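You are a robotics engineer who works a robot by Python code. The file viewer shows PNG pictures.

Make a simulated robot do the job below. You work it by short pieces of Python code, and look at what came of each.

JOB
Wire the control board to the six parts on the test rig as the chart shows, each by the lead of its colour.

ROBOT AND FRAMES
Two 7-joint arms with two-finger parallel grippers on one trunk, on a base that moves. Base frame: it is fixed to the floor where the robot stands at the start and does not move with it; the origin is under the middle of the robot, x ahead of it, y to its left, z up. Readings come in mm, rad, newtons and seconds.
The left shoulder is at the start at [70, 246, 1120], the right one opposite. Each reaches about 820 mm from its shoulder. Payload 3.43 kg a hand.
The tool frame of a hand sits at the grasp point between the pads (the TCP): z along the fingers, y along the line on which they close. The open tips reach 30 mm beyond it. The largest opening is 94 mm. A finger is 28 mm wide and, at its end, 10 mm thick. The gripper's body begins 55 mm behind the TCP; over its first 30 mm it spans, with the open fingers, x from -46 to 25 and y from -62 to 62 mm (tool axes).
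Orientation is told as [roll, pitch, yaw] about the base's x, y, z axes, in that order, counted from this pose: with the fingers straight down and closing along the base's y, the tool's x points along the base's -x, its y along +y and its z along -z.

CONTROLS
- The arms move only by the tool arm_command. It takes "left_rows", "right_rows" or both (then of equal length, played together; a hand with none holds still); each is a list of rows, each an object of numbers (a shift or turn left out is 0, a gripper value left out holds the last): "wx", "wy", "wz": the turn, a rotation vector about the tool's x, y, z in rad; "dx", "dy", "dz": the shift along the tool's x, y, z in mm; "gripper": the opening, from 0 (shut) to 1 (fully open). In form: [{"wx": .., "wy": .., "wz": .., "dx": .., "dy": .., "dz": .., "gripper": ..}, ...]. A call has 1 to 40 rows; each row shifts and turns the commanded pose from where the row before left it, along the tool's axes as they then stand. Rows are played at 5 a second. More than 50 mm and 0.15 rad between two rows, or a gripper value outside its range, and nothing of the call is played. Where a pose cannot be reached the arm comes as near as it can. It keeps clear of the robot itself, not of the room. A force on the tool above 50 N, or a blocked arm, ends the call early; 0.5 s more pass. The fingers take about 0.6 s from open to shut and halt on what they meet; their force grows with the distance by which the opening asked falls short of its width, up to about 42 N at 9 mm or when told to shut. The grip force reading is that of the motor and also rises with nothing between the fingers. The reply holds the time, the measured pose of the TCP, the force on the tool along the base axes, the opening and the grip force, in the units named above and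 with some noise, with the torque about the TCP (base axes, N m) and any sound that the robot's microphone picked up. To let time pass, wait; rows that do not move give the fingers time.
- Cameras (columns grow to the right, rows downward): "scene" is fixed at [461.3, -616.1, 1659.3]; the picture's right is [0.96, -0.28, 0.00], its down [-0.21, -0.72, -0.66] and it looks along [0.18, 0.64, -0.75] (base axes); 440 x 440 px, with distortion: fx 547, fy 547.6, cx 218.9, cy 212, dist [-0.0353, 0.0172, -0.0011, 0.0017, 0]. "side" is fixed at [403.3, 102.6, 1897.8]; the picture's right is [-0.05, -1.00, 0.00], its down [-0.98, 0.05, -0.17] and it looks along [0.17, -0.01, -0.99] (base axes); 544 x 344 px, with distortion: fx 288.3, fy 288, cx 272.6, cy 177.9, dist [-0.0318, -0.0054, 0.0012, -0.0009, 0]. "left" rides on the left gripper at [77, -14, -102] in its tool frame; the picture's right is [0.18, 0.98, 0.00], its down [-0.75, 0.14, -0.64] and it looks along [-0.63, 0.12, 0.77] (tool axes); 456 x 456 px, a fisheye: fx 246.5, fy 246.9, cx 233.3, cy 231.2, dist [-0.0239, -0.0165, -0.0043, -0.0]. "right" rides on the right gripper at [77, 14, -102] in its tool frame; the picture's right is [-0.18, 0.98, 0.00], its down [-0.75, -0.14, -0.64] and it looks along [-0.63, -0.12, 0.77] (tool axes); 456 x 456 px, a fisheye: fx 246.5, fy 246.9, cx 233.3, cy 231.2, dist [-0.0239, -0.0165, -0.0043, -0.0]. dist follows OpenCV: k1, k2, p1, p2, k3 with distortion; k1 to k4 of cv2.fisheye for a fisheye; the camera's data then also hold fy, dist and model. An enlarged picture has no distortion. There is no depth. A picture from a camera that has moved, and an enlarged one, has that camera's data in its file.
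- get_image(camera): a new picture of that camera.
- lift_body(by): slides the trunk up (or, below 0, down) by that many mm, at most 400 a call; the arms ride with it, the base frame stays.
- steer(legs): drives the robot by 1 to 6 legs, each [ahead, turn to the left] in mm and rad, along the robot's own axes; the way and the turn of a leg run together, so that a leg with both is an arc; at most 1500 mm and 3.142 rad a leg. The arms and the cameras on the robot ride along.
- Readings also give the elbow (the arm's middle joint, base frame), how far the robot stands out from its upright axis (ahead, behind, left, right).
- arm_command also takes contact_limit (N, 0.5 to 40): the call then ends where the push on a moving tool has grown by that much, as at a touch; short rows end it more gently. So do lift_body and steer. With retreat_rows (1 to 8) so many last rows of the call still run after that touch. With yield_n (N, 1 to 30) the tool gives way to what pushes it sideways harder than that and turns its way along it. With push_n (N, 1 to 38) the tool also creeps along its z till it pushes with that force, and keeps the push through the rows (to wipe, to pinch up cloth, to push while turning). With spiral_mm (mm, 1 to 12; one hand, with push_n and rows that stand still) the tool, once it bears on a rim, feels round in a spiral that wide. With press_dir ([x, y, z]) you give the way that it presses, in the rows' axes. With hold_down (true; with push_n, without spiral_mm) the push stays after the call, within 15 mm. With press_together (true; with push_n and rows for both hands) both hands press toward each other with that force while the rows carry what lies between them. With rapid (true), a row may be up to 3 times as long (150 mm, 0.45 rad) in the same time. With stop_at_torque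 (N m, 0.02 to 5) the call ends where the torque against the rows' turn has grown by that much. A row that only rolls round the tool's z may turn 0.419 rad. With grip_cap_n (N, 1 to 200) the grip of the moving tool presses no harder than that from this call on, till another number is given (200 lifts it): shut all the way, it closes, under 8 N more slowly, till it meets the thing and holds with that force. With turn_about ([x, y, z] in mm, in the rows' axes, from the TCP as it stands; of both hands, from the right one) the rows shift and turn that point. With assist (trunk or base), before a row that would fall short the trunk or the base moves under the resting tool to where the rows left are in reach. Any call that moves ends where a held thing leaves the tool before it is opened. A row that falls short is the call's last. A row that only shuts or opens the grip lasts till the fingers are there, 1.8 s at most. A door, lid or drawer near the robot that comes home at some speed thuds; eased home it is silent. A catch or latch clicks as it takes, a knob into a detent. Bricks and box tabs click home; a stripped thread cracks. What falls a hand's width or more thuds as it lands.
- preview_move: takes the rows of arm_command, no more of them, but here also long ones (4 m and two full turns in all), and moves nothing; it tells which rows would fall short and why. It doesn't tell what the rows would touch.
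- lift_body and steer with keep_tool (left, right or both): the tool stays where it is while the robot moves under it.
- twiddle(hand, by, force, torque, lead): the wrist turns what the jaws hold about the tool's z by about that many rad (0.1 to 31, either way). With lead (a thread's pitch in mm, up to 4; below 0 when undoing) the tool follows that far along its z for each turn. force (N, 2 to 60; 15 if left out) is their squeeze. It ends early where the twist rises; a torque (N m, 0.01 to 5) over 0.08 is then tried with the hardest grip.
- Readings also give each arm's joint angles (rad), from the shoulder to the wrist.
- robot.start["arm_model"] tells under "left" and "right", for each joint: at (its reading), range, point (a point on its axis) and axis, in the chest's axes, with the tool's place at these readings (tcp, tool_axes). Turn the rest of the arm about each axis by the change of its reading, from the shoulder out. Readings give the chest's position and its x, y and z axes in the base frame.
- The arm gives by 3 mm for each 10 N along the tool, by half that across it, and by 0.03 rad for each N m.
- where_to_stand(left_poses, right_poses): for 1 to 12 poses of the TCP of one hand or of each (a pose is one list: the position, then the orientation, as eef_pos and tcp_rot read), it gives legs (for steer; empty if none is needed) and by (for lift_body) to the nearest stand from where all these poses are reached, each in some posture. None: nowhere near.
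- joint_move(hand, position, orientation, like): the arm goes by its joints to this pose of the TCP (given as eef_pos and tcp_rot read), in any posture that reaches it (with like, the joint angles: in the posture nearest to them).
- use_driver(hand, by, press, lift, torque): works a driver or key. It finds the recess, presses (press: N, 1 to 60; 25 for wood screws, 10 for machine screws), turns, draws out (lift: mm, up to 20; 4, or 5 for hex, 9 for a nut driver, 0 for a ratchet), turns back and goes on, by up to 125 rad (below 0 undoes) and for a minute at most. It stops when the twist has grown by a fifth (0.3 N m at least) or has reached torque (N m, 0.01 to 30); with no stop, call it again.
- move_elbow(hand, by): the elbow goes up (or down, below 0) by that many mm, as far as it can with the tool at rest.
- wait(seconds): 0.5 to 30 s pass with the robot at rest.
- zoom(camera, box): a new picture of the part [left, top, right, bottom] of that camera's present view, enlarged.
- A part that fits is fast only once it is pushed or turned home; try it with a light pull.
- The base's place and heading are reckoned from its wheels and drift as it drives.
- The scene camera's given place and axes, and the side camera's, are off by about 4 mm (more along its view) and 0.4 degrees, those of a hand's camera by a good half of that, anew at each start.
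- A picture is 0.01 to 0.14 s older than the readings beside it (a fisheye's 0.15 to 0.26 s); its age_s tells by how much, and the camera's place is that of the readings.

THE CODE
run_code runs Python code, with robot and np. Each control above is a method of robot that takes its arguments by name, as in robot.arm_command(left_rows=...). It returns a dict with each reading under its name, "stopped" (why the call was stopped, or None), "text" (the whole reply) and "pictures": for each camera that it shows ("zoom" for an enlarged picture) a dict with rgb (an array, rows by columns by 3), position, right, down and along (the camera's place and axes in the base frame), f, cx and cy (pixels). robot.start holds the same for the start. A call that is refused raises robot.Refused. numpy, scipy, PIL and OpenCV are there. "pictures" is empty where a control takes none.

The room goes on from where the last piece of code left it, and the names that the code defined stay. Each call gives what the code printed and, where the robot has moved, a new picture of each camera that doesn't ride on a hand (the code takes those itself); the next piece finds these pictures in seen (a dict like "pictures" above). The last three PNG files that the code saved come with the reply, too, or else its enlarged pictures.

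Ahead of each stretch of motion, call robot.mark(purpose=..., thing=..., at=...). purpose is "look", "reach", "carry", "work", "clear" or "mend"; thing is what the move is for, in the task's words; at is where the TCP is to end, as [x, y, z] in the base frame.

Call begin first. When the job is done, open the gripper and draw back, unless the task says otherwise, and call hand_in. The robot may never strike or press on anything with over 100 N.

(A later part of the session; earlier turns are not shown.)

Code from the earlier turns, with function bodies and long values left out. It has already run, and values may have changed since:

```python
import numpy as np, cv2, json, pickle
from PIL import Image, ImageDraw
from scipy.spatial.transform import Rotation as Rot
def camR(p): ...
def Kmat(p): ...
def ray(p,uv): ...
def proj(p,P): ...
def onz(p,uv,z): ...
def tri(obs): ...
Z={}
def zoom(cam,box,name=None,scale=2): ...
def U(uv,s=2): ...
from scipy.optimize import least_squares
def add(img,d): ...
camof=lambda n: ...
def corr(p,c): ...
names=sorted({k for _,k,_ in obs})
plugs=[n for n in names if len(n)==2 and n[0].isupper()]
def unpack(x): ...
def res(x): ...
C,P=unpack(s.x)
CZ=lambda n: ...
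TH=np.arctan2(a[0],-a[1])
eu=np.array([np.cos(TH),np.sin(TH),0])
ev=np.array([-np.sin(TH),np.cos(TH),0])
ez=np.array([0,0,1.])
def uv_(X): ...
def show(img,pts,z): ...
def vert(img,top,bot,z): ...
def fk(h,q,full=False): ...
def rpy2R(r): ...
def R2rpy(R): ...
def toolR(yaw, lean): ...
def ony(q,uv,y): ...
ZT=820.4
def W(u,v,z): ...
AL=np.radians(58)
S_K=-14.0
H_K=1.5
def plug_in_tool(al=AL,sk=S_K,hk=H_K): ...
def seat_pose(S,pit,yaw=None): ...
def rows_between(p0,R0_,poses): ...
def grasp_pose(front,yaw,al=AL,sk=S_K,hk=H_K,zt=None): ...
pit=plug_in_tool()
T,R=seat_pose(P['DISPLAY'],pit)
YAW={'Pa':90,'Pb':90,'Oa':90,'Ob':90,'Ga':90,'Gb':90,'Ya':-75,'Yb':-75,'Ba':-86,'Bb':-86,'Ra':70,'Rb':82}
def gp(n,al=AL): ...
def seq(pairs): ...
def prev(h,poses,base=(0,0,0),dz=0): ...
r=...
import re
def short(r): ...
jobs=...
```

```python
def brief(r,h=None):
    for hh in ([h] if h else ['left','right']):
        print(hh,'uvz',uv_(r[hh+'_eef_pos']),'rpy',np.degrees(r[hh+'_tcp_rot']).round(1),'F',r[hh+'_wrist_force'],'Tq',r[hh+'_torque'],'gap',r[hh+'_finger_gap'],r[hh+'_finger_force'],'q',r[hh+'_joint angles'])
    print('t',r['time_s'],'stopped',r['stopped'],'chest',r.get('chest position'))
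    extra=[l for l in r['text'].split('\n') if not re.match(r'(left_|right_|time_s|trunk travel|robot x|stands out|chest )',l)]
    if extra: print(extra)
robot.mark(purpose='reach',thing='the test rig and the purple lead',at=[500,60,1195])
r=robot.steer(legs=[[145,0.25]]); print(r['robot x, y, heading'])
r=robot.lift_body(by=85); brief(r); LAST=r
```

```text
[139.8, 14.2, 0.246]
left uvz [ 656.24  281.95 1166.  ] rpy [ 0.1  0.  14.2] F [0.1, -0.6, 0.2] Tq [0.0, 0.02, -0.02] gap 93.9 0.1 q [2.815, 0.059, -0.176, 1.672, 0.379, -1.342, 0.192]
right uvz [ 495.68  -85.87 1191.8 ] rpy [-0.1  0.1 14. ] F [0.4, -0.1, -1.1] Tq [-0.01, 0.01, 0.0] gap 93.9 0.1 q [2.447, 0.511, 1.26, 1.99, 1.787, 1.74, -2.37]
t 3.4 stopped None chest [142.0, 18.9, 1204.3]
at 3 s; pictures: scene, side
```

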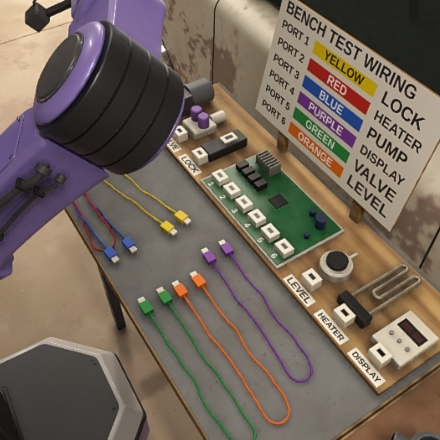

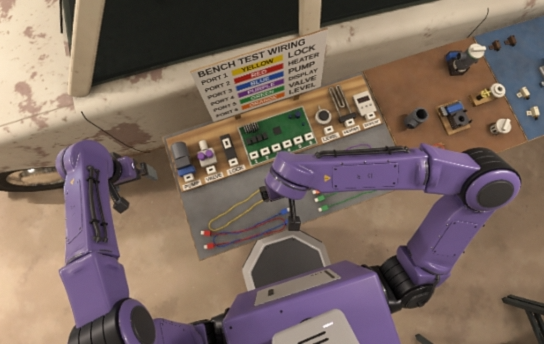

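```python
from scipy.spatial.transform import Slerp, RotationSpline
from scipy.interpolate import CubicSpline, PchipInterpolator
from scipy import ndimage as ndi
CMD={}; GRIP={'left':1.0,'right':1.0}
def meas(r,h): return np.array(r[h+'_eef_pos']),rpy2R(r[h+'_tcp_rot'])
for h in('left','right'): CMD[h]=meas(LAST,h)
def path(start,wps,vmax=42.,wmax=0.135,smooth=25.,nmin=2):
    """smooth path from start through waypoints (corners rounded); returns poses and fractional waypoint index"""
    pts=[start]+list(wps)
    Ps=np.array([p for p,R in pts]); Rs=Rot.from_matrix([R for p,R in pts])
    seg=[max(np.linalg.norm(Ps[i+1]-Ps[i])/vmax,(Rs[i].inv()*Rs[i+1]).magnitude()/wmax,1e-3) for i in range(len(pts)-1)]
    s=np.r_[0,np.cumsum(seg)]; L=s[-1]
    ss=np.linspace(0,L,600)
    Pd=np.stack([np.interp(ss,s,Ps[:,k]) for k in range(3)],1); Q=Slerp(s,Rs)(ss).as_quat()
    for i in range(1,len(Q)):
        if Q[i]@Q[i-1]<0: Q[i]*=-1
    sig=smooth/vmax/L*600
    if len(wps)>1 and smooth>0:
        def sm(A):
            n=len(A)-1; E=np.r_[2*A[0]-A[:0:-1],A,2*A[-1]-A[-2::-1]]
            return ndi.gaussian_filter1d(E,sig,axis=0,mode='nearest')[n:2*n+1]
        Pd=sm(Pd); Q=sm(Q); Pd[-1]=Ps[-1]; Q[-1]=Rs[-1].as_quat()*np.sign(Q[-2]@Rs[-1].as_quat())
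    n=max(nmin,int(np.ceil(L+1.5)))
    k=np.arange(n)+.5; w=np.minimum(1,np.minimum(k/1.6,(n-k)/2.0)); 
    while L*w.max()/w.sum()>1.03:
        n+=1; k=np.arange(n)+.5; w=np.minimum(1,np.minimum(k/1.6,(n-k)/2.0))
    f=np.cumsum(w)/w.sum(); idx=np.clip(np.round(f*599).astype(int),0,599)
    return [(Pd[i],Rot.from_quat(Q[i]).as_matrix()) for i in idx], np.interp(ss[idx],s,np.arange(len(s)))
def mkrows(h,wps,grip=None,**kw):
    poses,fi=path(CMD[h],wps,**kw); rows=rows_between(*CMD[h],poses)
    if grip is not None:
        g=[GRIP[h]]+list(grip) if np.ndim(grip) else None
        for i,rw in enumerate(rows):
            rw['gripper']=float(np.interp(fi[i],np.arange(len(g)),g)) if g else float(grip)
    return rows,poses
def play(h,rows,poses,check=True,**kw):
    global LAST
    if check:
        pv=robot.preview_move(**{h+'_rows':rows})
        if 'every row' not in pv['text']: print('PREVIEW',pv['text']); raise RuntimeError('short')
    r=robot.arm_command(**{h+'_rows':rows},**kw); LAST=r
    for rw in rows:
        if 'gripper' in rw: GRIP[h]=rw['gripper']
    CMD[h]=poses[-1] if not r['stopped'] and not any(k in kw for k in('push_n','yield_n')) else meas(r,h)
    return r
def go(h,wps,grip=None,opt={},check=True,**kw):
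    rows,poses=mkrows(h,wps,grip,**kw); r=play(h,rows,poses,check,**opt); brief(r,h)
    m=meas(r,h); print('rows',len(rows),'err',uv_(m[0]-wps[-1][0]),np.degrees(Rot.from_matrix(m[1]@wps[-1][1].T).as_rotvec()))
    return r
# hand-eye corrections, in the camera's own axes
HE={}
for h in('left','right'):
    Rc=camR(robot.start['pictures'][h]); HE[h]=np.r_[Rc@C[h][:3],Rc@C[h][3:]]
def hcorr(p,h,he=None):
    he=HE[h] if he is None else he; Rc=camR(p); return corr(p,np.r_[Rc.T@he[:3],Rc.T@he[3:]])
SOCK=[n for n in names if n not in plugs]
def snap(cam,centre,half,name=None):
    full=robot.get_image(camera=cam)['pictures'][cam]; q=hcorr(full,cam) if cam in HE else corr(full,C[cam])
    c=proj(q,centre); H,Wd=full['rgb'].shape[:2]; hy=half*H/Wd
    x=np.clip(c[0],half,Wd-half); y=np.clip(c[1],hy,H-hy)
    p=zoom(cam,[x-half,y-hy,x+half,y+hy]); p['cam']=cam
    if name: Z[name]=p
    return p
def cal(p): return hcorr(p,p['cam']) if p['cam'] in HE else corr(p,C[p['cam']])
def draw(p,name,lines=[],pts=[],s=2):
    im=Image.fromarray(p['rgb']); im=im.resize((im.width*s,im.height*s),Image.LANCZOS); d=ImageDraw.Draw(im)
    for L in lines: d.line([tuple((np.array(x)+.5)*s-.5) for x in L],fill=(0,255,255),width=1)
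    for x in pts:
        a,b=(np.array(x)+.5)*s-.5; d.line([a-4,b,a+4,b],fill=(255,0,0)); d.line([a,b-4,a,b+4],fill=(255,0,0))
    im.save(name+'.png')
def find_hole(p,S,tol=7.):
    q=cal(p); N=121; g=(np.arange(N)-60)*0.3
    G=S+g[:,None,None]*eu+g[None,:,None]*ev
    if ((G.reshape(-1,3)-q['position'])@q['along']).min()<20: return None
    uv=proj(q,G.reshape(-1,3)).reshape(N,N,2).astype(np.float32)
    H,Wd=p['rgb'].shape[:2]; c=uv[60,60]
    if not(0<c[0]<Wd and 0<c[1]<H): return None
    I=cv2.remap(p['rgb'].astype(np.float32).mean(2),uv[...,0],uv[...,1],cv2.INTER_LINEAR,borderValue=0)
    hi=np.percentile(I,85); best=None
    lab,n=ndi.label(I<hi*0.62)
    for k in range(1,n+1):
        m=lab==k; A=m.sum()*.09
        if not 70<A<150: continue
        ii,jj=np.nonzero(m)
        if ii.min()==0 or jj.min()==0 or ii.max()==N-1 or jj.max()==N-1: continue
        du,dv=(np.ptp(ii)+1)*.3,(np.ptp(jj)+1)*.3
        if not(6<du<11.5 and 11<dv<17 and A>0.78*du*dv): continue
        o=np.array([(ii.mean()-60)*.3,(jj.mean()-60)*.3])
        if np.linalg.norm(o)<tol: best=(proj(q,S+o[0]*eu+o[1]*ev),o,(du,dv))
    return best
HOBS=[]
def holes(p,keep=True,verbose=True):
    out={}
    for n in SOCK:
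        f=find_hole(p,P[n])
        if f is not None:
            out[n]=f
            if keep and p['cam'] in HE: HOBS.append((p,n,f[0]))
            if verbose: print(n,'off u,v',f[1],'size',np.round(f[2],1))
    return out
p=snap('left',P['VALVE'],70); o=holes(p); draw(p,'a',pts=[v[0] for v in o.values()])
p=snap('left',P['p4'],70); o=holes(p); draw(p,'b',pts=[v[0] for v in o.values()])
p=snap('right',P['p4'],110); o=holes(p); draw(p,'c',pts=[v[0] for v in o.values()])
```

```text
LOCK off u,v [-2.27 -0.21] size [ 7.8 14.1]
PUMP off u,v [-1.96 -1.03] size [ 7.8 13.8]
VALVE off u,v [-2.12 -0.76] size [ 8.1 13.8]
p1 off u,v [-2.58 -0.21] size [ 7.8 14.1]
p2 off u,v [-2.64  0.19] size [ 7.8 13.8]
LEVEL off u,v [-3.84  2.96] size [ 8.1 14.1]
LOCK off u,v [-2.52 -0.57] size [ 8.1 14.1]
PUMP off u,v [-2.26 -1.35] size [ 8.4 14.1]
VALVE off u,v [-2.38 -1.1 ] size [ 8.1 14.4]
p1 off u,v [-2.84 -0.52] size [ 8.1 14.1]
p2 off u,v [-2.88 -0.14] size [ 8.1 14.1]
p3 off u,v [-3.17  0.09] size [ 8.4 14.1]
p4 off u,v [-3.2   0.59] size [ 8.1 14.1]
p5 off u,v [-3.46  0.79] size [ 7.8 14.4]
p6 off u,v [-3.76  1.58] size [ 7.8 14.1]
DISPLAY off u,v [ 1.05 -1.32] size [ 7.2 13.2]
p1 off u,v [ 2.53 -0.55] size [ 7.5 13.8]
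p2 off u,v [ 2.5  -0.64] size [ 7.5 13.8]
p3 off u,v [ 2.24 -0.98] size [ 7.5 13.8]
p4 off u,v [ 2.21 -1.19] size [ 7.5 13.5]
p5 off u,v [ 1.98 -1.44] size [ 7.5 13.5]
p6 off u,v [ 1.64 -1.43] size [ 7.2 13.5]
at 3 s; pictures: a.png, b.png, c.png
```

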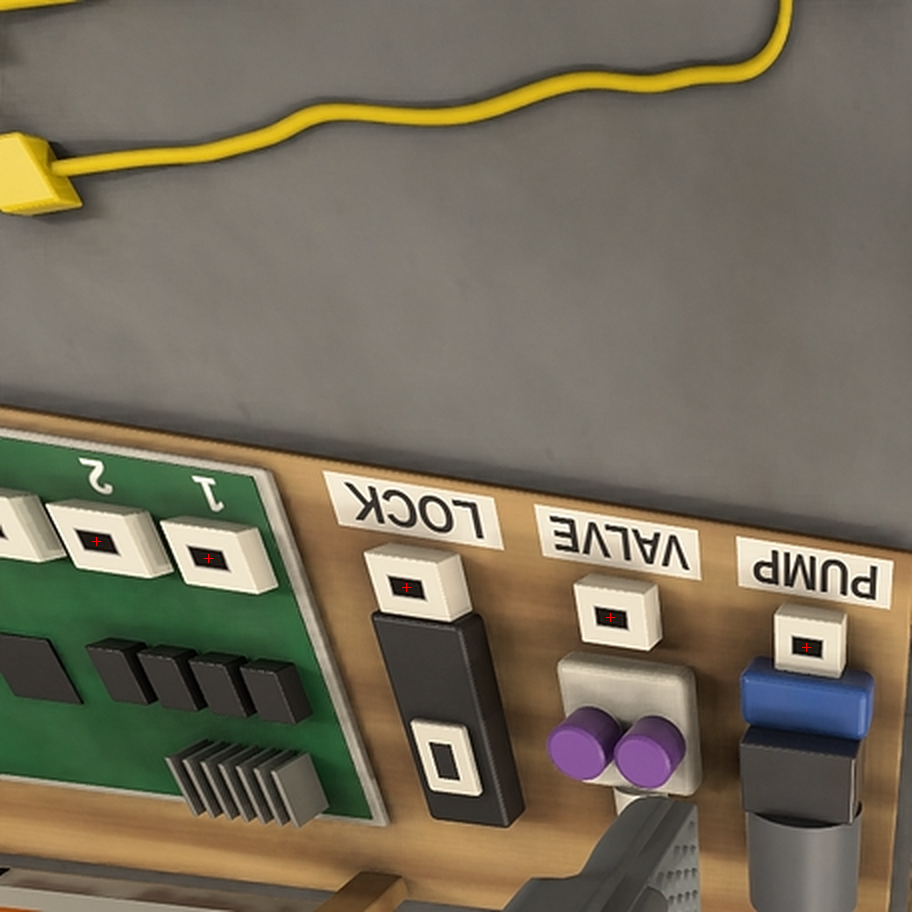

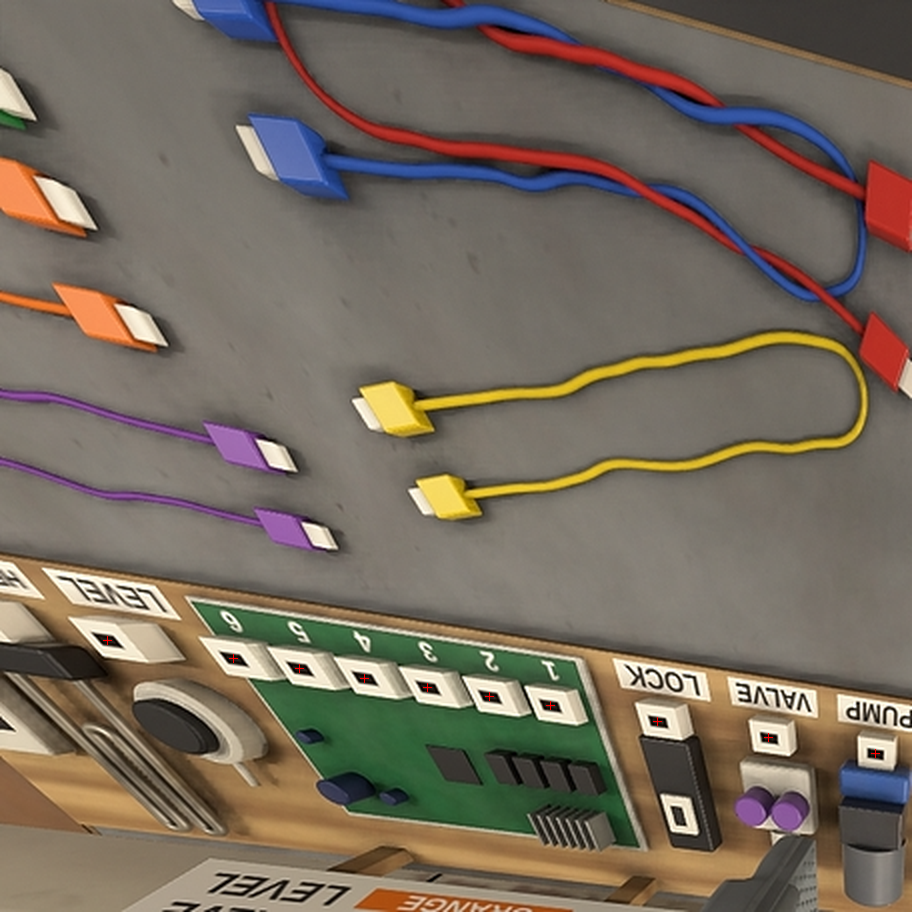

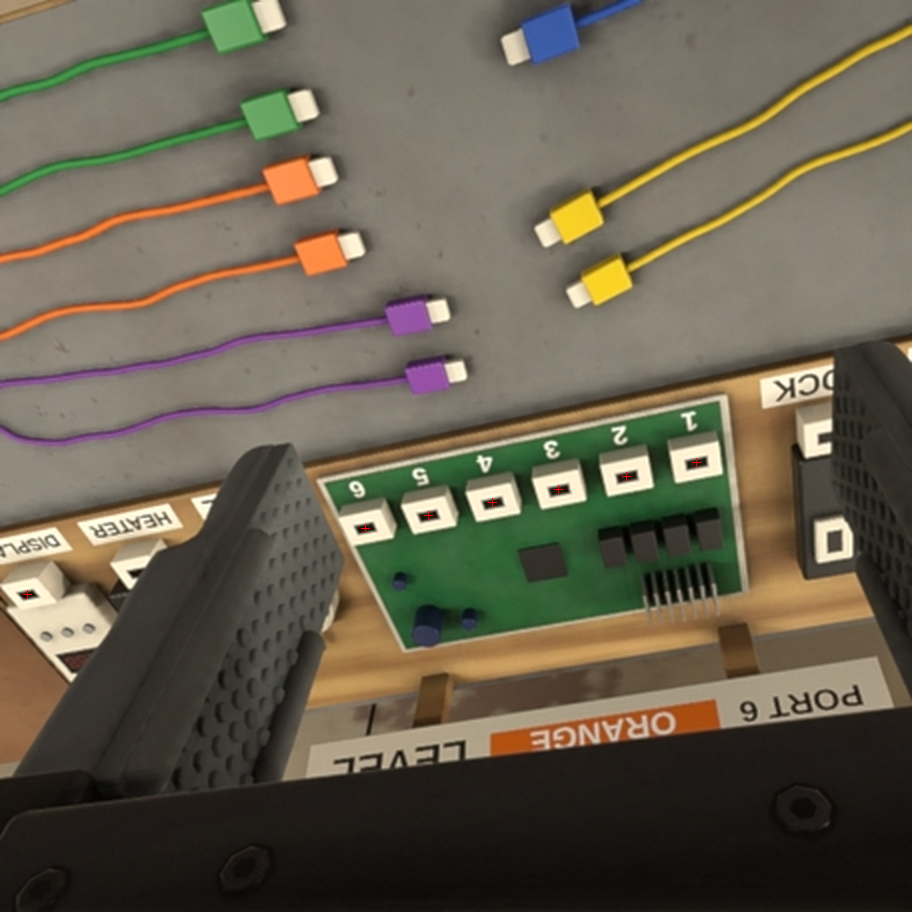

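```python
import time
t0=time.time(); A=[]
for i in range(8):
    r=robot.get_image(camera='right'); p=r['pictures']['right']; A.append(np.r_[p['position'],1000*p['right'],1000*p['along']])
print(np.array(A)); print(r.keys(), r['text'], time.time()-t0)
```

```text
[[ 422.    55.  1294.3  -59.6  998.2   -0.2  639.    38.1 -768.3]
 [ 422.    55.  1294.3  -59.6  998.2   -0.2  639.    38.1 -768.3]
 [ 422.    55.  1294.3  -59.6  998.2   -0.2  639.    38.1 -768.3]
 [ 422.    55.  1294.3  -59.6  998.2   -0.2  639.    38.1 -768.3]
 [ 422.    55.  1294.3  -59.6  998.2   -0.2  639.    38.1 -768.3]
 [ 422.    55.  1294.3  -59.6  998.2   -0.2  639.    38.1 -768.3]
 [ 422.    55.  1294.3  -59.6  998.2   -0.2  639.    38.1 -768.3]
 [ 422.    55.  1294.3  -59.6  998.2   -0.2  639.    38.1 -768.3]]
dict_keys(['stopped', 'text', 'taken', 'pictures']) taken 4.13871693611145
at 3 s; pictures: none, as the robot has not moved
```

```python
r=LAST; T,R=meas(r,'right'); print(R.T@(p['position']-T), camR(p)@R)
T,R=gp('Pa')
robot.mark(purpose='reach',thing='purple lead, first plug',at=[float(x) for x in T])
r=go('right',[(T+45*ez,R)],grip=30/94)
p=snap('right',P['Pa'],90,'pa1'); o=holes(p)
HUE={'P':280,'O':22,'G':132,'Y':51,'B':222,'R':0}
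def box(front,Rp,s0,s1,w,t): return np.array([front+Rp@np.array([s,a*w/2,b*t/2]) for s in(s0,s1) for a in(-1,1) for b in(-1,1)])
def hull(q,V):
    uv=proj(q,V); h=cv2.convexHull(uv.astype(np.float32),returnPoints=False)[:,0]; return uv[np.r_[h,h[0]]]
def plug_lines(q,front,Rp): return [hull(q,box(front,Rp,-24,0,18,12)),hull(q,box(front,Rp,0,11,12,6))]
def flatR(y): return Rot.from_euler('z',y).as_matrix()
y=TH+np.pi/2
draw(p,'a',lines=plug_lines(cal(p),P['Pa']+12*ev-6*ez,flatR(y)),pts=[v[0] for v in o.values()])
```

```text
[  76.45   14.04 -102.44] [[-0.18  0.98 -0.  ]
 [-0.75 -0.14 -0.64]
 [-0.63 -0.12  0.77]]
right uvz [ 609.47 -216.67  897.7 ] rpy [  0.7  58.1 -72.7] F [-0.6, -0.3, -0.3] Tq [-0.02, -0.01, -0.02] gap 30.2 0.0 q [1.421, 1.042, 1.168, 1.634, 2.461, 0.96, -2.063]
t 6.8 stopped None chest [141.8, 18.7, 1205.0]
["right joints allow a turn about the tool's z of: [5.236, -1.047]"]
rows 15 err [-2.35  0.93  3.03] [ 0.2  -0.32  0.05]
at 7 s; pictures: scene, side, a.png
```

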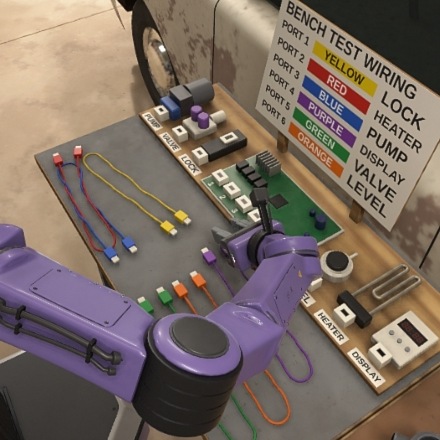

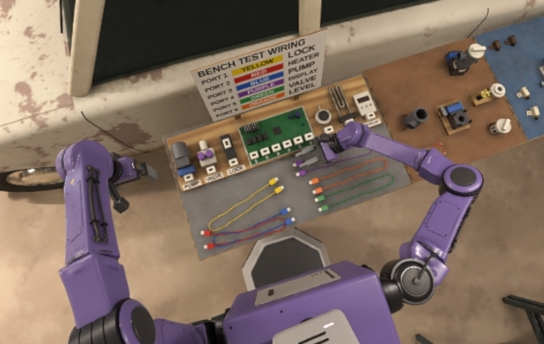

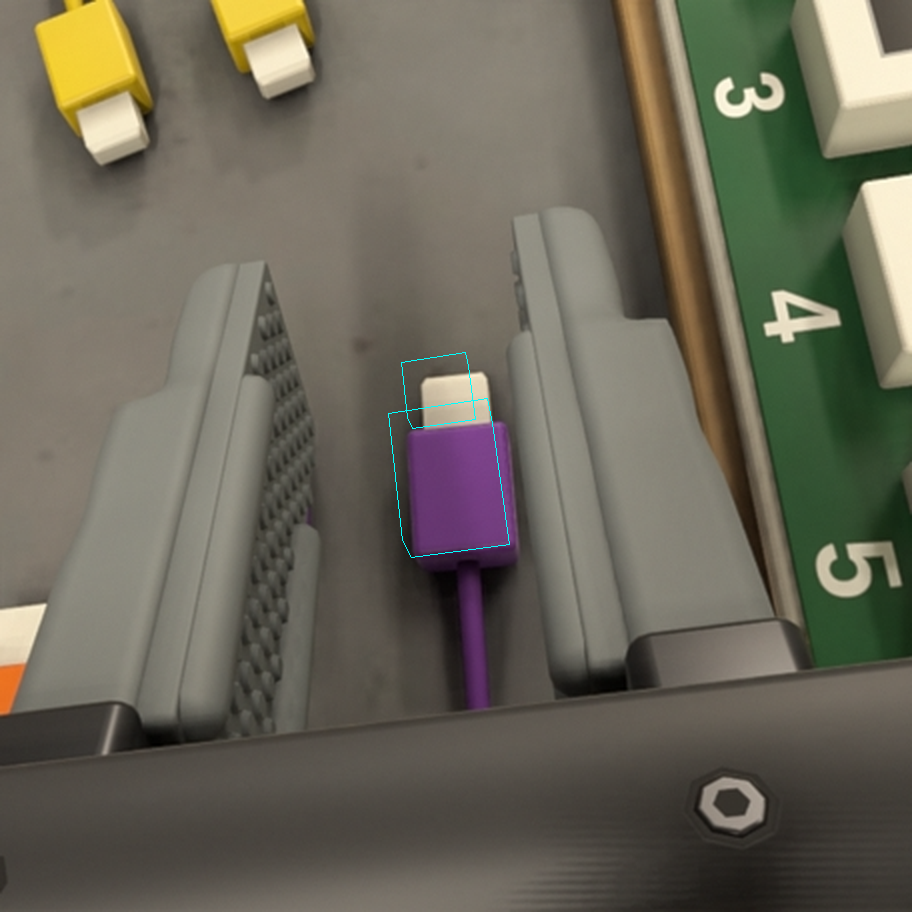

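```python
p=snap('right',P['p4'],110,'pa2'); o=holes(p); draw(p,'a',pts=[v[0] for v in o.values()])
p=snap('right',P['p1'],70,'pa3'); o=holes(p); draw(p,'b',pts=[v[0] for v in o.values()])
full=robot.get_image(camera='right')['pictures']['right']; draw(full,'c')
T,R=meas(LAST,'right'); print(R.T@(full['position']-T), camR(full)@R*100)
```

```text
p1 off u,v [ 3.71 -3.51] size [ 6.9 12.6]
p2 off u,v [ 3.2  -3.61] size [ 7.5 13.5]
p3 off u,v [ 2.53 -4.18] size [ 7.2 13.5]
p4 off u,v [ 2.2  -4.62] size [ 7.5 13.5]
p5 off u,v [ 1.72 -5.05] size [ 7.8 13.8]
p1 off u,v [ 3.69 -3.69] size [ 6.9 12.6]
p2 off u,v [ 3.29 -3.83] size [ 7.5 13.5]
p3 off u,v [ 2.56 -4.25] size [ 7.5 13.5]
p4 off u,v [ 2.22 -4.69] size [ 7.5 13.8]
[  75.87   15.83 -102.36] [[-18.42  98.29  -0.23]
 [-75.3  -14.26 -64.23]
 [-63.17 -11.65  76.64]]
at 7 s; pictures: a.png, b.png, c.png
```

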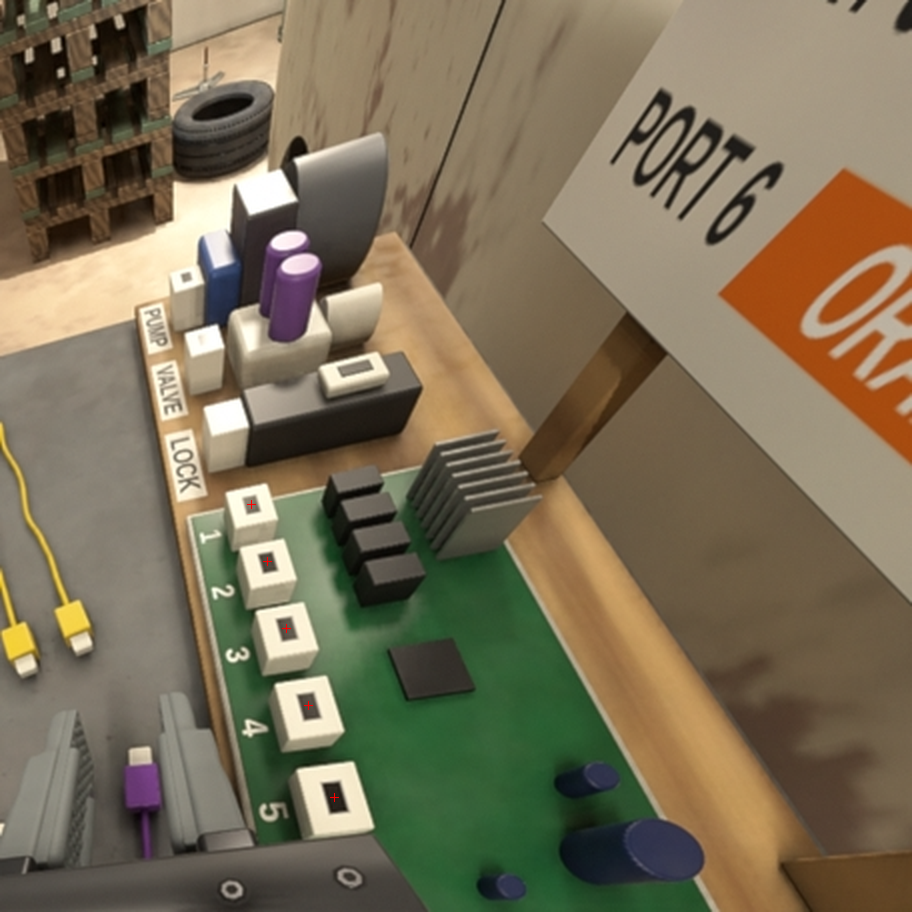

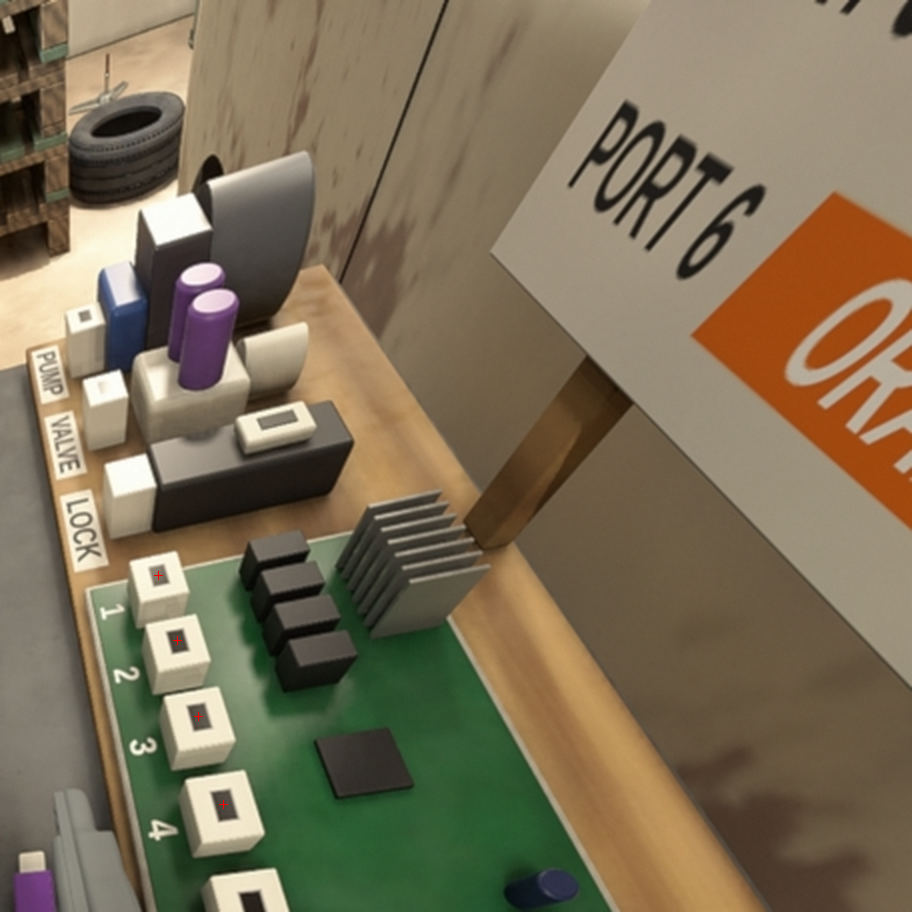

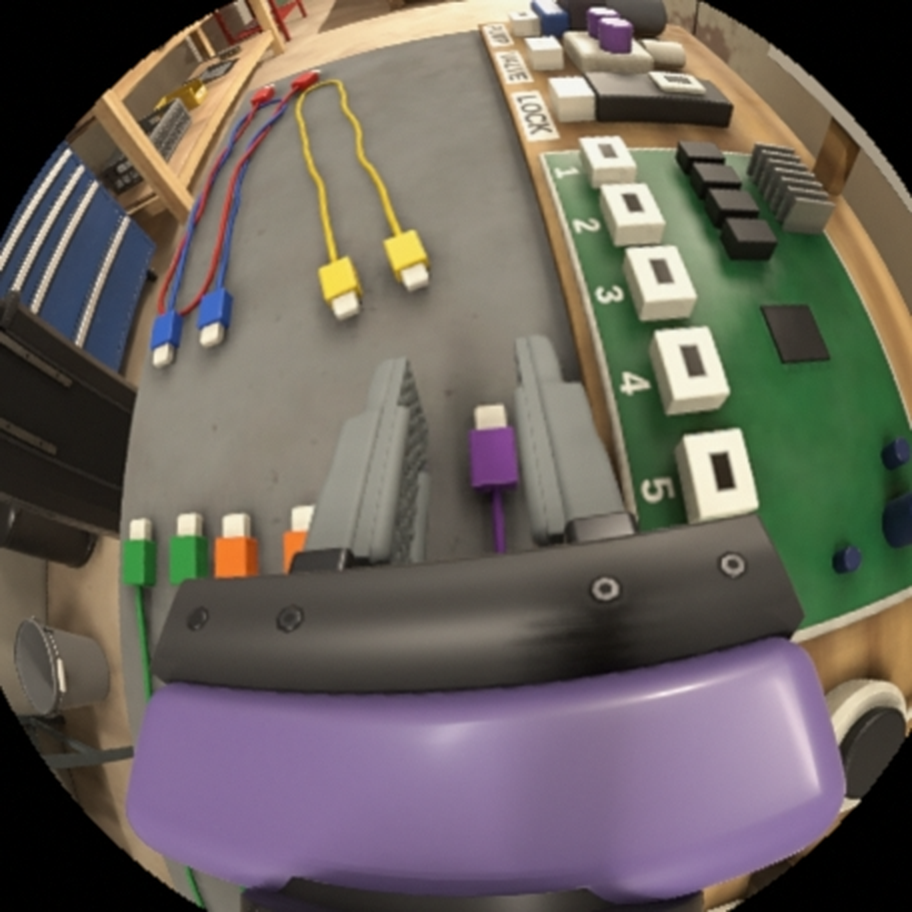

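```python
CAMT={'left':np.array([77,-14,-102.]),'right':np.array([77,14,-102.])}
for i in range(3):
    r=robot.wait(seconds=0.5); T,R=meas(r,'right'); full=robot.get_image(camera='right')['pictures']['right']
    Tf,Rf=fk('right',r['right_joint angles'])
    print(uv_(T),np.degrees(r['right_tcp_rot']),uv_(full['position']),full['right']*100,R.T@(full['position']-T), r['right_wrist_force'])
LAST=r
print(open('now.json').read()[:1500])
```

```text
[ 609.16 -216.99  897.5 ] [  0.92  57.98 -72.59] [ 624.12 -263.64 1016.1 ] [ 97.1   18.79 -14.74] [  75.73   15.99 -102.35] [0.3, -0.7, 0.0]
[ 609.16 -216.99  897.6 ] [  0.92  57.98 -72.59] [ 623.12 -263.86 1014.9 ] [ 97.12  18.79 -14.67] [  74.52   14.97 -101.85] [0.5, 0.2, -0.1]
[ 609.16 -216.99  897.6 ] [  0.92  57.98 -72.59] [ 623.12 -263.86 1014.9 ] [ 97.11  18.79 -14.67] [  74.52   14.97 -101.85] [-0.2, -0.7, 0.4]
{"scene": "pics/183_scene", "side": "pics/183_side"}
at 8 s; pictures: scene, side
```

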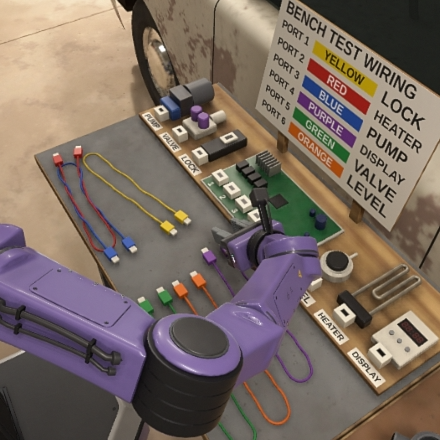

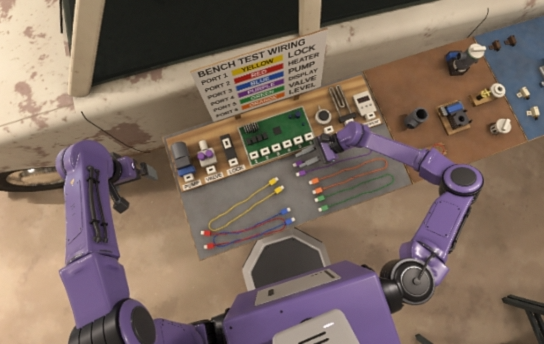

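```python
def cmask(rgb,c):
    hsv=cv2.cvtColor(cv2.GaussianBlur(rgb,(0,0),0.6),cv2.COLOR_RGB2HSV_FULL).astype(float)
    h=hsv[...,0]*360/256; s=hsv[...,1]/255; v=hsv[...,2]/255
    if c=='W': return (s<0.25)&(v>0.62)
    dh=np.abs((h-HUE[c]+180)%360-180)
    tol={'P':28,'O':11,'G':35,'Y':12,'B':25,'R':13}[c]; smin={'P':.33,'O':.5,'G':.33,'Y':.45,'B':.28,'R':.42}[c]
    return (dh<tol)&(s>smin)&(v>0.12)
def sdf(m): return ndi.distance_transform_edt(~m)-ndi.distance_transform_edt(m)+np.where(m,.5,-.5)
def rbox(front,Rp,s0,s1,w,t,r):
    V=[]
    for s,sg in((s0,1),(s1,-1)):
        for a in(-1,1):
            for b in(-1,1):
                c=np.array([s,a*w/2,b*t/2]); i=np.array([sg,-a,-b])*r
                for k in range(3):
                    m=np.ones(3)*0.35; m[k]=1.; V.append(c+i*m)
    return front+np.array(V)@Rp.T
def samples(q,V,step=2.5):
    uv=proj(q,V); h=cv2.convexHull(uv.astype(np.float32),returnPoints=False)[:,0]; out=[]
    for i,j in zip(h,np.roll(h,-1)):
        L=np.linalg.norm(V[i]-V[j])
        if L<3: continue
        n=int(L/1.0)
        out+=[(i,j,t) for t in (np.arange(n)+.5)/n]
    o=np.array(out); return o[:,0].astype(int),o[:,1].astype(int),o[:,2:]
DIM=dict(L=24,w=18,t=12,tl=11,tw=12,tt=6)
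def shapes(front,Rp,D=None):
    D=D or DIM
    return rbox(front,Rp,-D['L'],0,D['w'],D['t'],1.0),rbox(front,Rp,0,D['tl'],D['tw'],D['tt'],0.6)
def fit_plug(p,c,posefn,x0,q=None,prior=None,tongue=True,name=None,dims=False,occl=None):
    q=q or cal(p); rgb=p['rgb']; f0,R_=posefn(x0)[:2]
    mmpx=np.linalg.norm((f0-q['position'])@q['along'])/q['f']
    m=cmask(rgb,c); m=ndi.binary_fill_holes(m) if False else m
    k=max(1,int(round(5.2/mmpx)))|1
    mo=cv2.morphologyEx(cv2.morphologyEx(m.astype(np.uint8),cv2.MORPH_CLOSE,np.ones((3,3),np.uint8)),cv2.MORPH_OPEN,cv2.getStructuringElement(cv2.MORPH_ELLIPSE,(k,k)))>0
    mo=ndi.binary_dilation(mo,iterations=max(1,k//3))&(cv2.morphologyEx(m.astype(np.uint8),cv2.MORPH_CLOSE,np.ones((3,3),np.uint8))>0)
    lab,n=ndi.label(mo); cu=proj(q,f0-12*R_[:,0])
    cs=np.array(ndi.center_of_mass(mo,lab,range(1,n+1)))[:,::-1]; mo=lab==1+np.argmin(np.linalg.norm(cs-cu,axis=1))
    mw=cmask(rgb,'W')&ndi.binary_dilation(mo,iterations=int(16/mmpx))
    D1=sdf(mo); D2=sdf(ndi.binary_closing(mo|mw,iterations=2))
    x=np.array(x0,float)
    for fs in(3,1.0,0.35,0.25):
        Vb,Vt=shapes(*posefn(x)); sb=samples(q,Vb); st=samples(q,Vt)
        def pts(V,s): return proj(q,V[s[0]]*(1-s[2])+V[s[1]]*s[2])
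        hb=hull(q,Vb).astype(np.float32); ht=hull(q,Vt).astype(np.float32)
        kb=np.array([cv2.pointPolygonTest(ht,(float(a),float(b)),True)<-0.8/mmpx for a,b in pts(Vb,sb)])
        kt=np.array([cv2.pointPolygonTest(hb,(float(a),float(b)),True)<-0.8/mmpx for a,b in pts(Vt,st)])&tongue
        if occl is not None:
            kb&=ndi.map_coordinates(occl.astype(float),pts(Vb,sb).T[::-1],order=0)<.5; kt&=ndi.map_coordinates(occl.astype(float),pts(Vt,st).T[::-1],order=0)<.5
        def rs(x):
            Vb,Vt=shapes(*posefn(x))
            r=[ndi.map_coordinates(D1,pts(Vb,sb)[kb].T[::-1],order=1,mode='nearest')*mmpx,ndi.map_coordinates(D2,pts(Vt,st)[kt].T[::-1],order=1,mode='nearest')*mmpx]
            if prior is not None: r.append((x-x0)/np.array(prior)*0.5)
            return np.concatenate(r)
        s=least_squares(rs,x,loss='cauchy',f_scale=fs,diff_step=None,x_scale='jac',jac=lambda x:np.stack([(rs(x+e*.05)-rs(x-e*.05))/.1 for e in np.eye(len(x))],1)); x=s.x
    e=np.abs(s.fun)
    if name: draw(p,name,lines=[hull(q,V) for V in shapes(*posefn(x))])
    return x,float(np.median(e)),float((e<0.5).mean())
def flat_fn(zt=None):
    return lambda x:(W(x[0],x[1],(ZT if zt is None else zt)+6),flatR(TH+np.radians(x[2])))
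def flat_dim(x): return (W(x[0],x[1],ZT+6),flatR(TH+np.radians(x[2])),dict(L=x[3],w=x[4],t=12,tl=x[5],tw=x[6],tt=6))
def x0of(n): y=np.radians(YAW[n]); a=uv_(P[n]); return np.array([a[0]+12*np.cos(y),a[1]+12*np.sin(y),YAW[n]])
print(fit_plug(Z['pa1'],'P',flat_dim,np.r_[x0of('Pa'),24,18,11,12],name='a'))
for im,ns in [('sd_plugs',['Pa','Pb','Oa','Ob','Ga','Gb','Ya','Yb']),('sc_plugs',['Pa','Pb','Oa','Ob','Ga','Gb']),('r_plugs',['Pa','Pb','Oa','Ob','Ga','Gb','Ba','Bb']),('l_rb1',['Ra','Rb']),('sd_rb',['Ra','Rb','Ba','Bb'])]:
    for n in ns: print(im,n,fit_plug(Z[im],n[0],flat_dim,np.r_[x0of(n),24,18,11,12],q=CZ(im),name='b' if (im,n)==('sc_plugs','Gb') else None))
```

```text
(array([ 614.43, -189.69,   86.95,   23.32,   18.15,   11.34,  -10.5 ]), 0.11638219116902568, 0.9557522123893806)
sd_plugs Pa (array([ 612.9 , -185.97,   87.23,   23.71,   17.48,   11.31,   11.67]), 0.16688745154616227, 0.9464285714285714)
sd_plugs Pb (array([ 574.75, -184.76,   87.54,   23.46,   17.7 ,   11.55,   11.81]), 0.1442758373195697, 0.9375)
sd_plugs Oa (array([ 529.45, -218.92,   90.05,   24.62,   18.97,   10.66,   12.23]), 0.1222639096876541, 0.9298245614035088)
sd_plugs Ob (array([ 491.26, -218.78,   90.27,   24.88,   19.16,   10.48,   12.34]), 0.16848831532364808, 0.8620689655172413)
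sd_plugs Ga (array([ 460.89, -216.8 ,   90.26,   23.68,   18.73,   11.27,   12.23]), 0.13304647873851644, 0.9304347826086956)
sd_plugs Gb (array([ 422.78, -217.37,   90.12,   23.28,   18.78,   11.72,   12.17]), 0.14463777094403862, 0.9067796610169492)
sd_plugs Ya (array([582.9 , -91.21, -75.19,  24.29,  19.56,  11.16,  12.06]), 0.14143315780825777, 0.8448275862068966)
sd_plugs Yb (array([ 546.02, -100.59,  -75.77,   25.11,   19.63,   11.12,   12.3 ]), 0.1274252770204759, 0.8050847457627118)
sc_plugs Pa (array([ 612.63, -186.06,   86.46,   23.27,   17.53,   11.62,   11.8 ]), 0.11367355955939393, 0.8737864077669902)
sc_plugs Pb (array([ 574.6 , -184.32,   86.56,   23.38,   17.63,   11.53,   11.64]), 0.11919168898184046, 0.8857142857142857)
sc_plugs Oa (array([ 529.46, -218.36,   88.75,   24.2 ,   18.16,   10.89,   11.59]), 0.13540336624394694, 0.9351851851851852)
sc_plugs Ob (array([ 491.3 , -218.33,   89.18,   24.24,   18.19,   10.89,   11.64]), 0.1064636417085249, 0.9158878504672897)
sc_plugs Ga (array([ 461.07, -215.37,   89.12,   24.3 ,   17.61,   10.69,   11.69]), 0.10796213350623429, 0.9339622641509434)
sc_plugs Gb (array([ 423.01, -215.62,   89.51,   23.91,   17.5 ,   10.95,   11.81]), 0.12500959100047454, 0.9423076923076923)
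r_plugs Pa (array([ 614.37, -186.35,   88.06,   23.72,   16.67,   11.3 ,   13.61]), 0.18649762316595908, 0.8256880733944955)
r_plugs Pb (array([ 576.66, -185.62,   86.84,   22.81,   16.88,   11.93,   12.43]), 0.17956190915662587, 0.7452830188679245)
r_plugs Oa (array([ 532.43, -219.72,   86.46,   24.62,   18.26,   10.92,    8.93]), 0.282081158118014, 0.8073394495412844)
r_plugs Ob (array([ 494.3 , -219.77,   86.91,   24.37,   18.39,   10.79,    9.97]), 0.22776948115561282, 0.8348623853211009)
r_plugs Ga (array([ 463.91, -217.45,   87.57,   23.79,   17.96,   11.19,    9.94]), 0.2006207544819309, 0.8888888888888888)
r_plugs Gb (array([ 425.67, -217.72,   87.78,   23.47,   17.66,   11.32,   10.46]), 0.17489180036834945, 0.9166666666666666)
r_plugs Ba (array([463.86, -96.28, -83.  ,  24.91,  17.92,  11.12,   9.51]), 0.22593202471806534, 0.8482142857142857)
r_plugs Bb (array([424.06, -99.62, -84.26,  25.24,  17.95,  11.01,   8.91]), 0.09784140368018418, 0.8347826086956521)
l_rb1 Ra (array([484.54, 219.42,  65.26,  24.06,  18.71,  11.12,  12.11]), 0.11884245155504741, 0.8245614035087719)
l_rb1 Rb (array([433.97, 222.87,  82.28,  24.49,  18.31,  10.99,  12.17]), 0.11128421881012605, 0.9469026548672567)
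sd_rb Ra (array([484.12, 220.21,  65.43,  24.9 ,  19.29,  10.69,  12.66]), 0.2114341802615425, 0.8260869565217391)
sd_rb Rb (array([433.3 , 223.68,  82.13,  24.95,  19.46,  10.6 ,  12.62]), 0.23811732705246336, 0.8103448275862069)
sd_rb Ba (array([461.26, -95.58, -85.09,  24.86,  19.  ,  11.21,  12.5 ]), 0.17566167404301805, 0.8017241379310345)
sd_rb Bb (array([421.77, -98.74, -84.47,  23.45,  19.3 ,  11.12,  12.54]), 0.1464494186363206, 0.8508771929824561)
at 8 s; pictures: a.png, b.png
```

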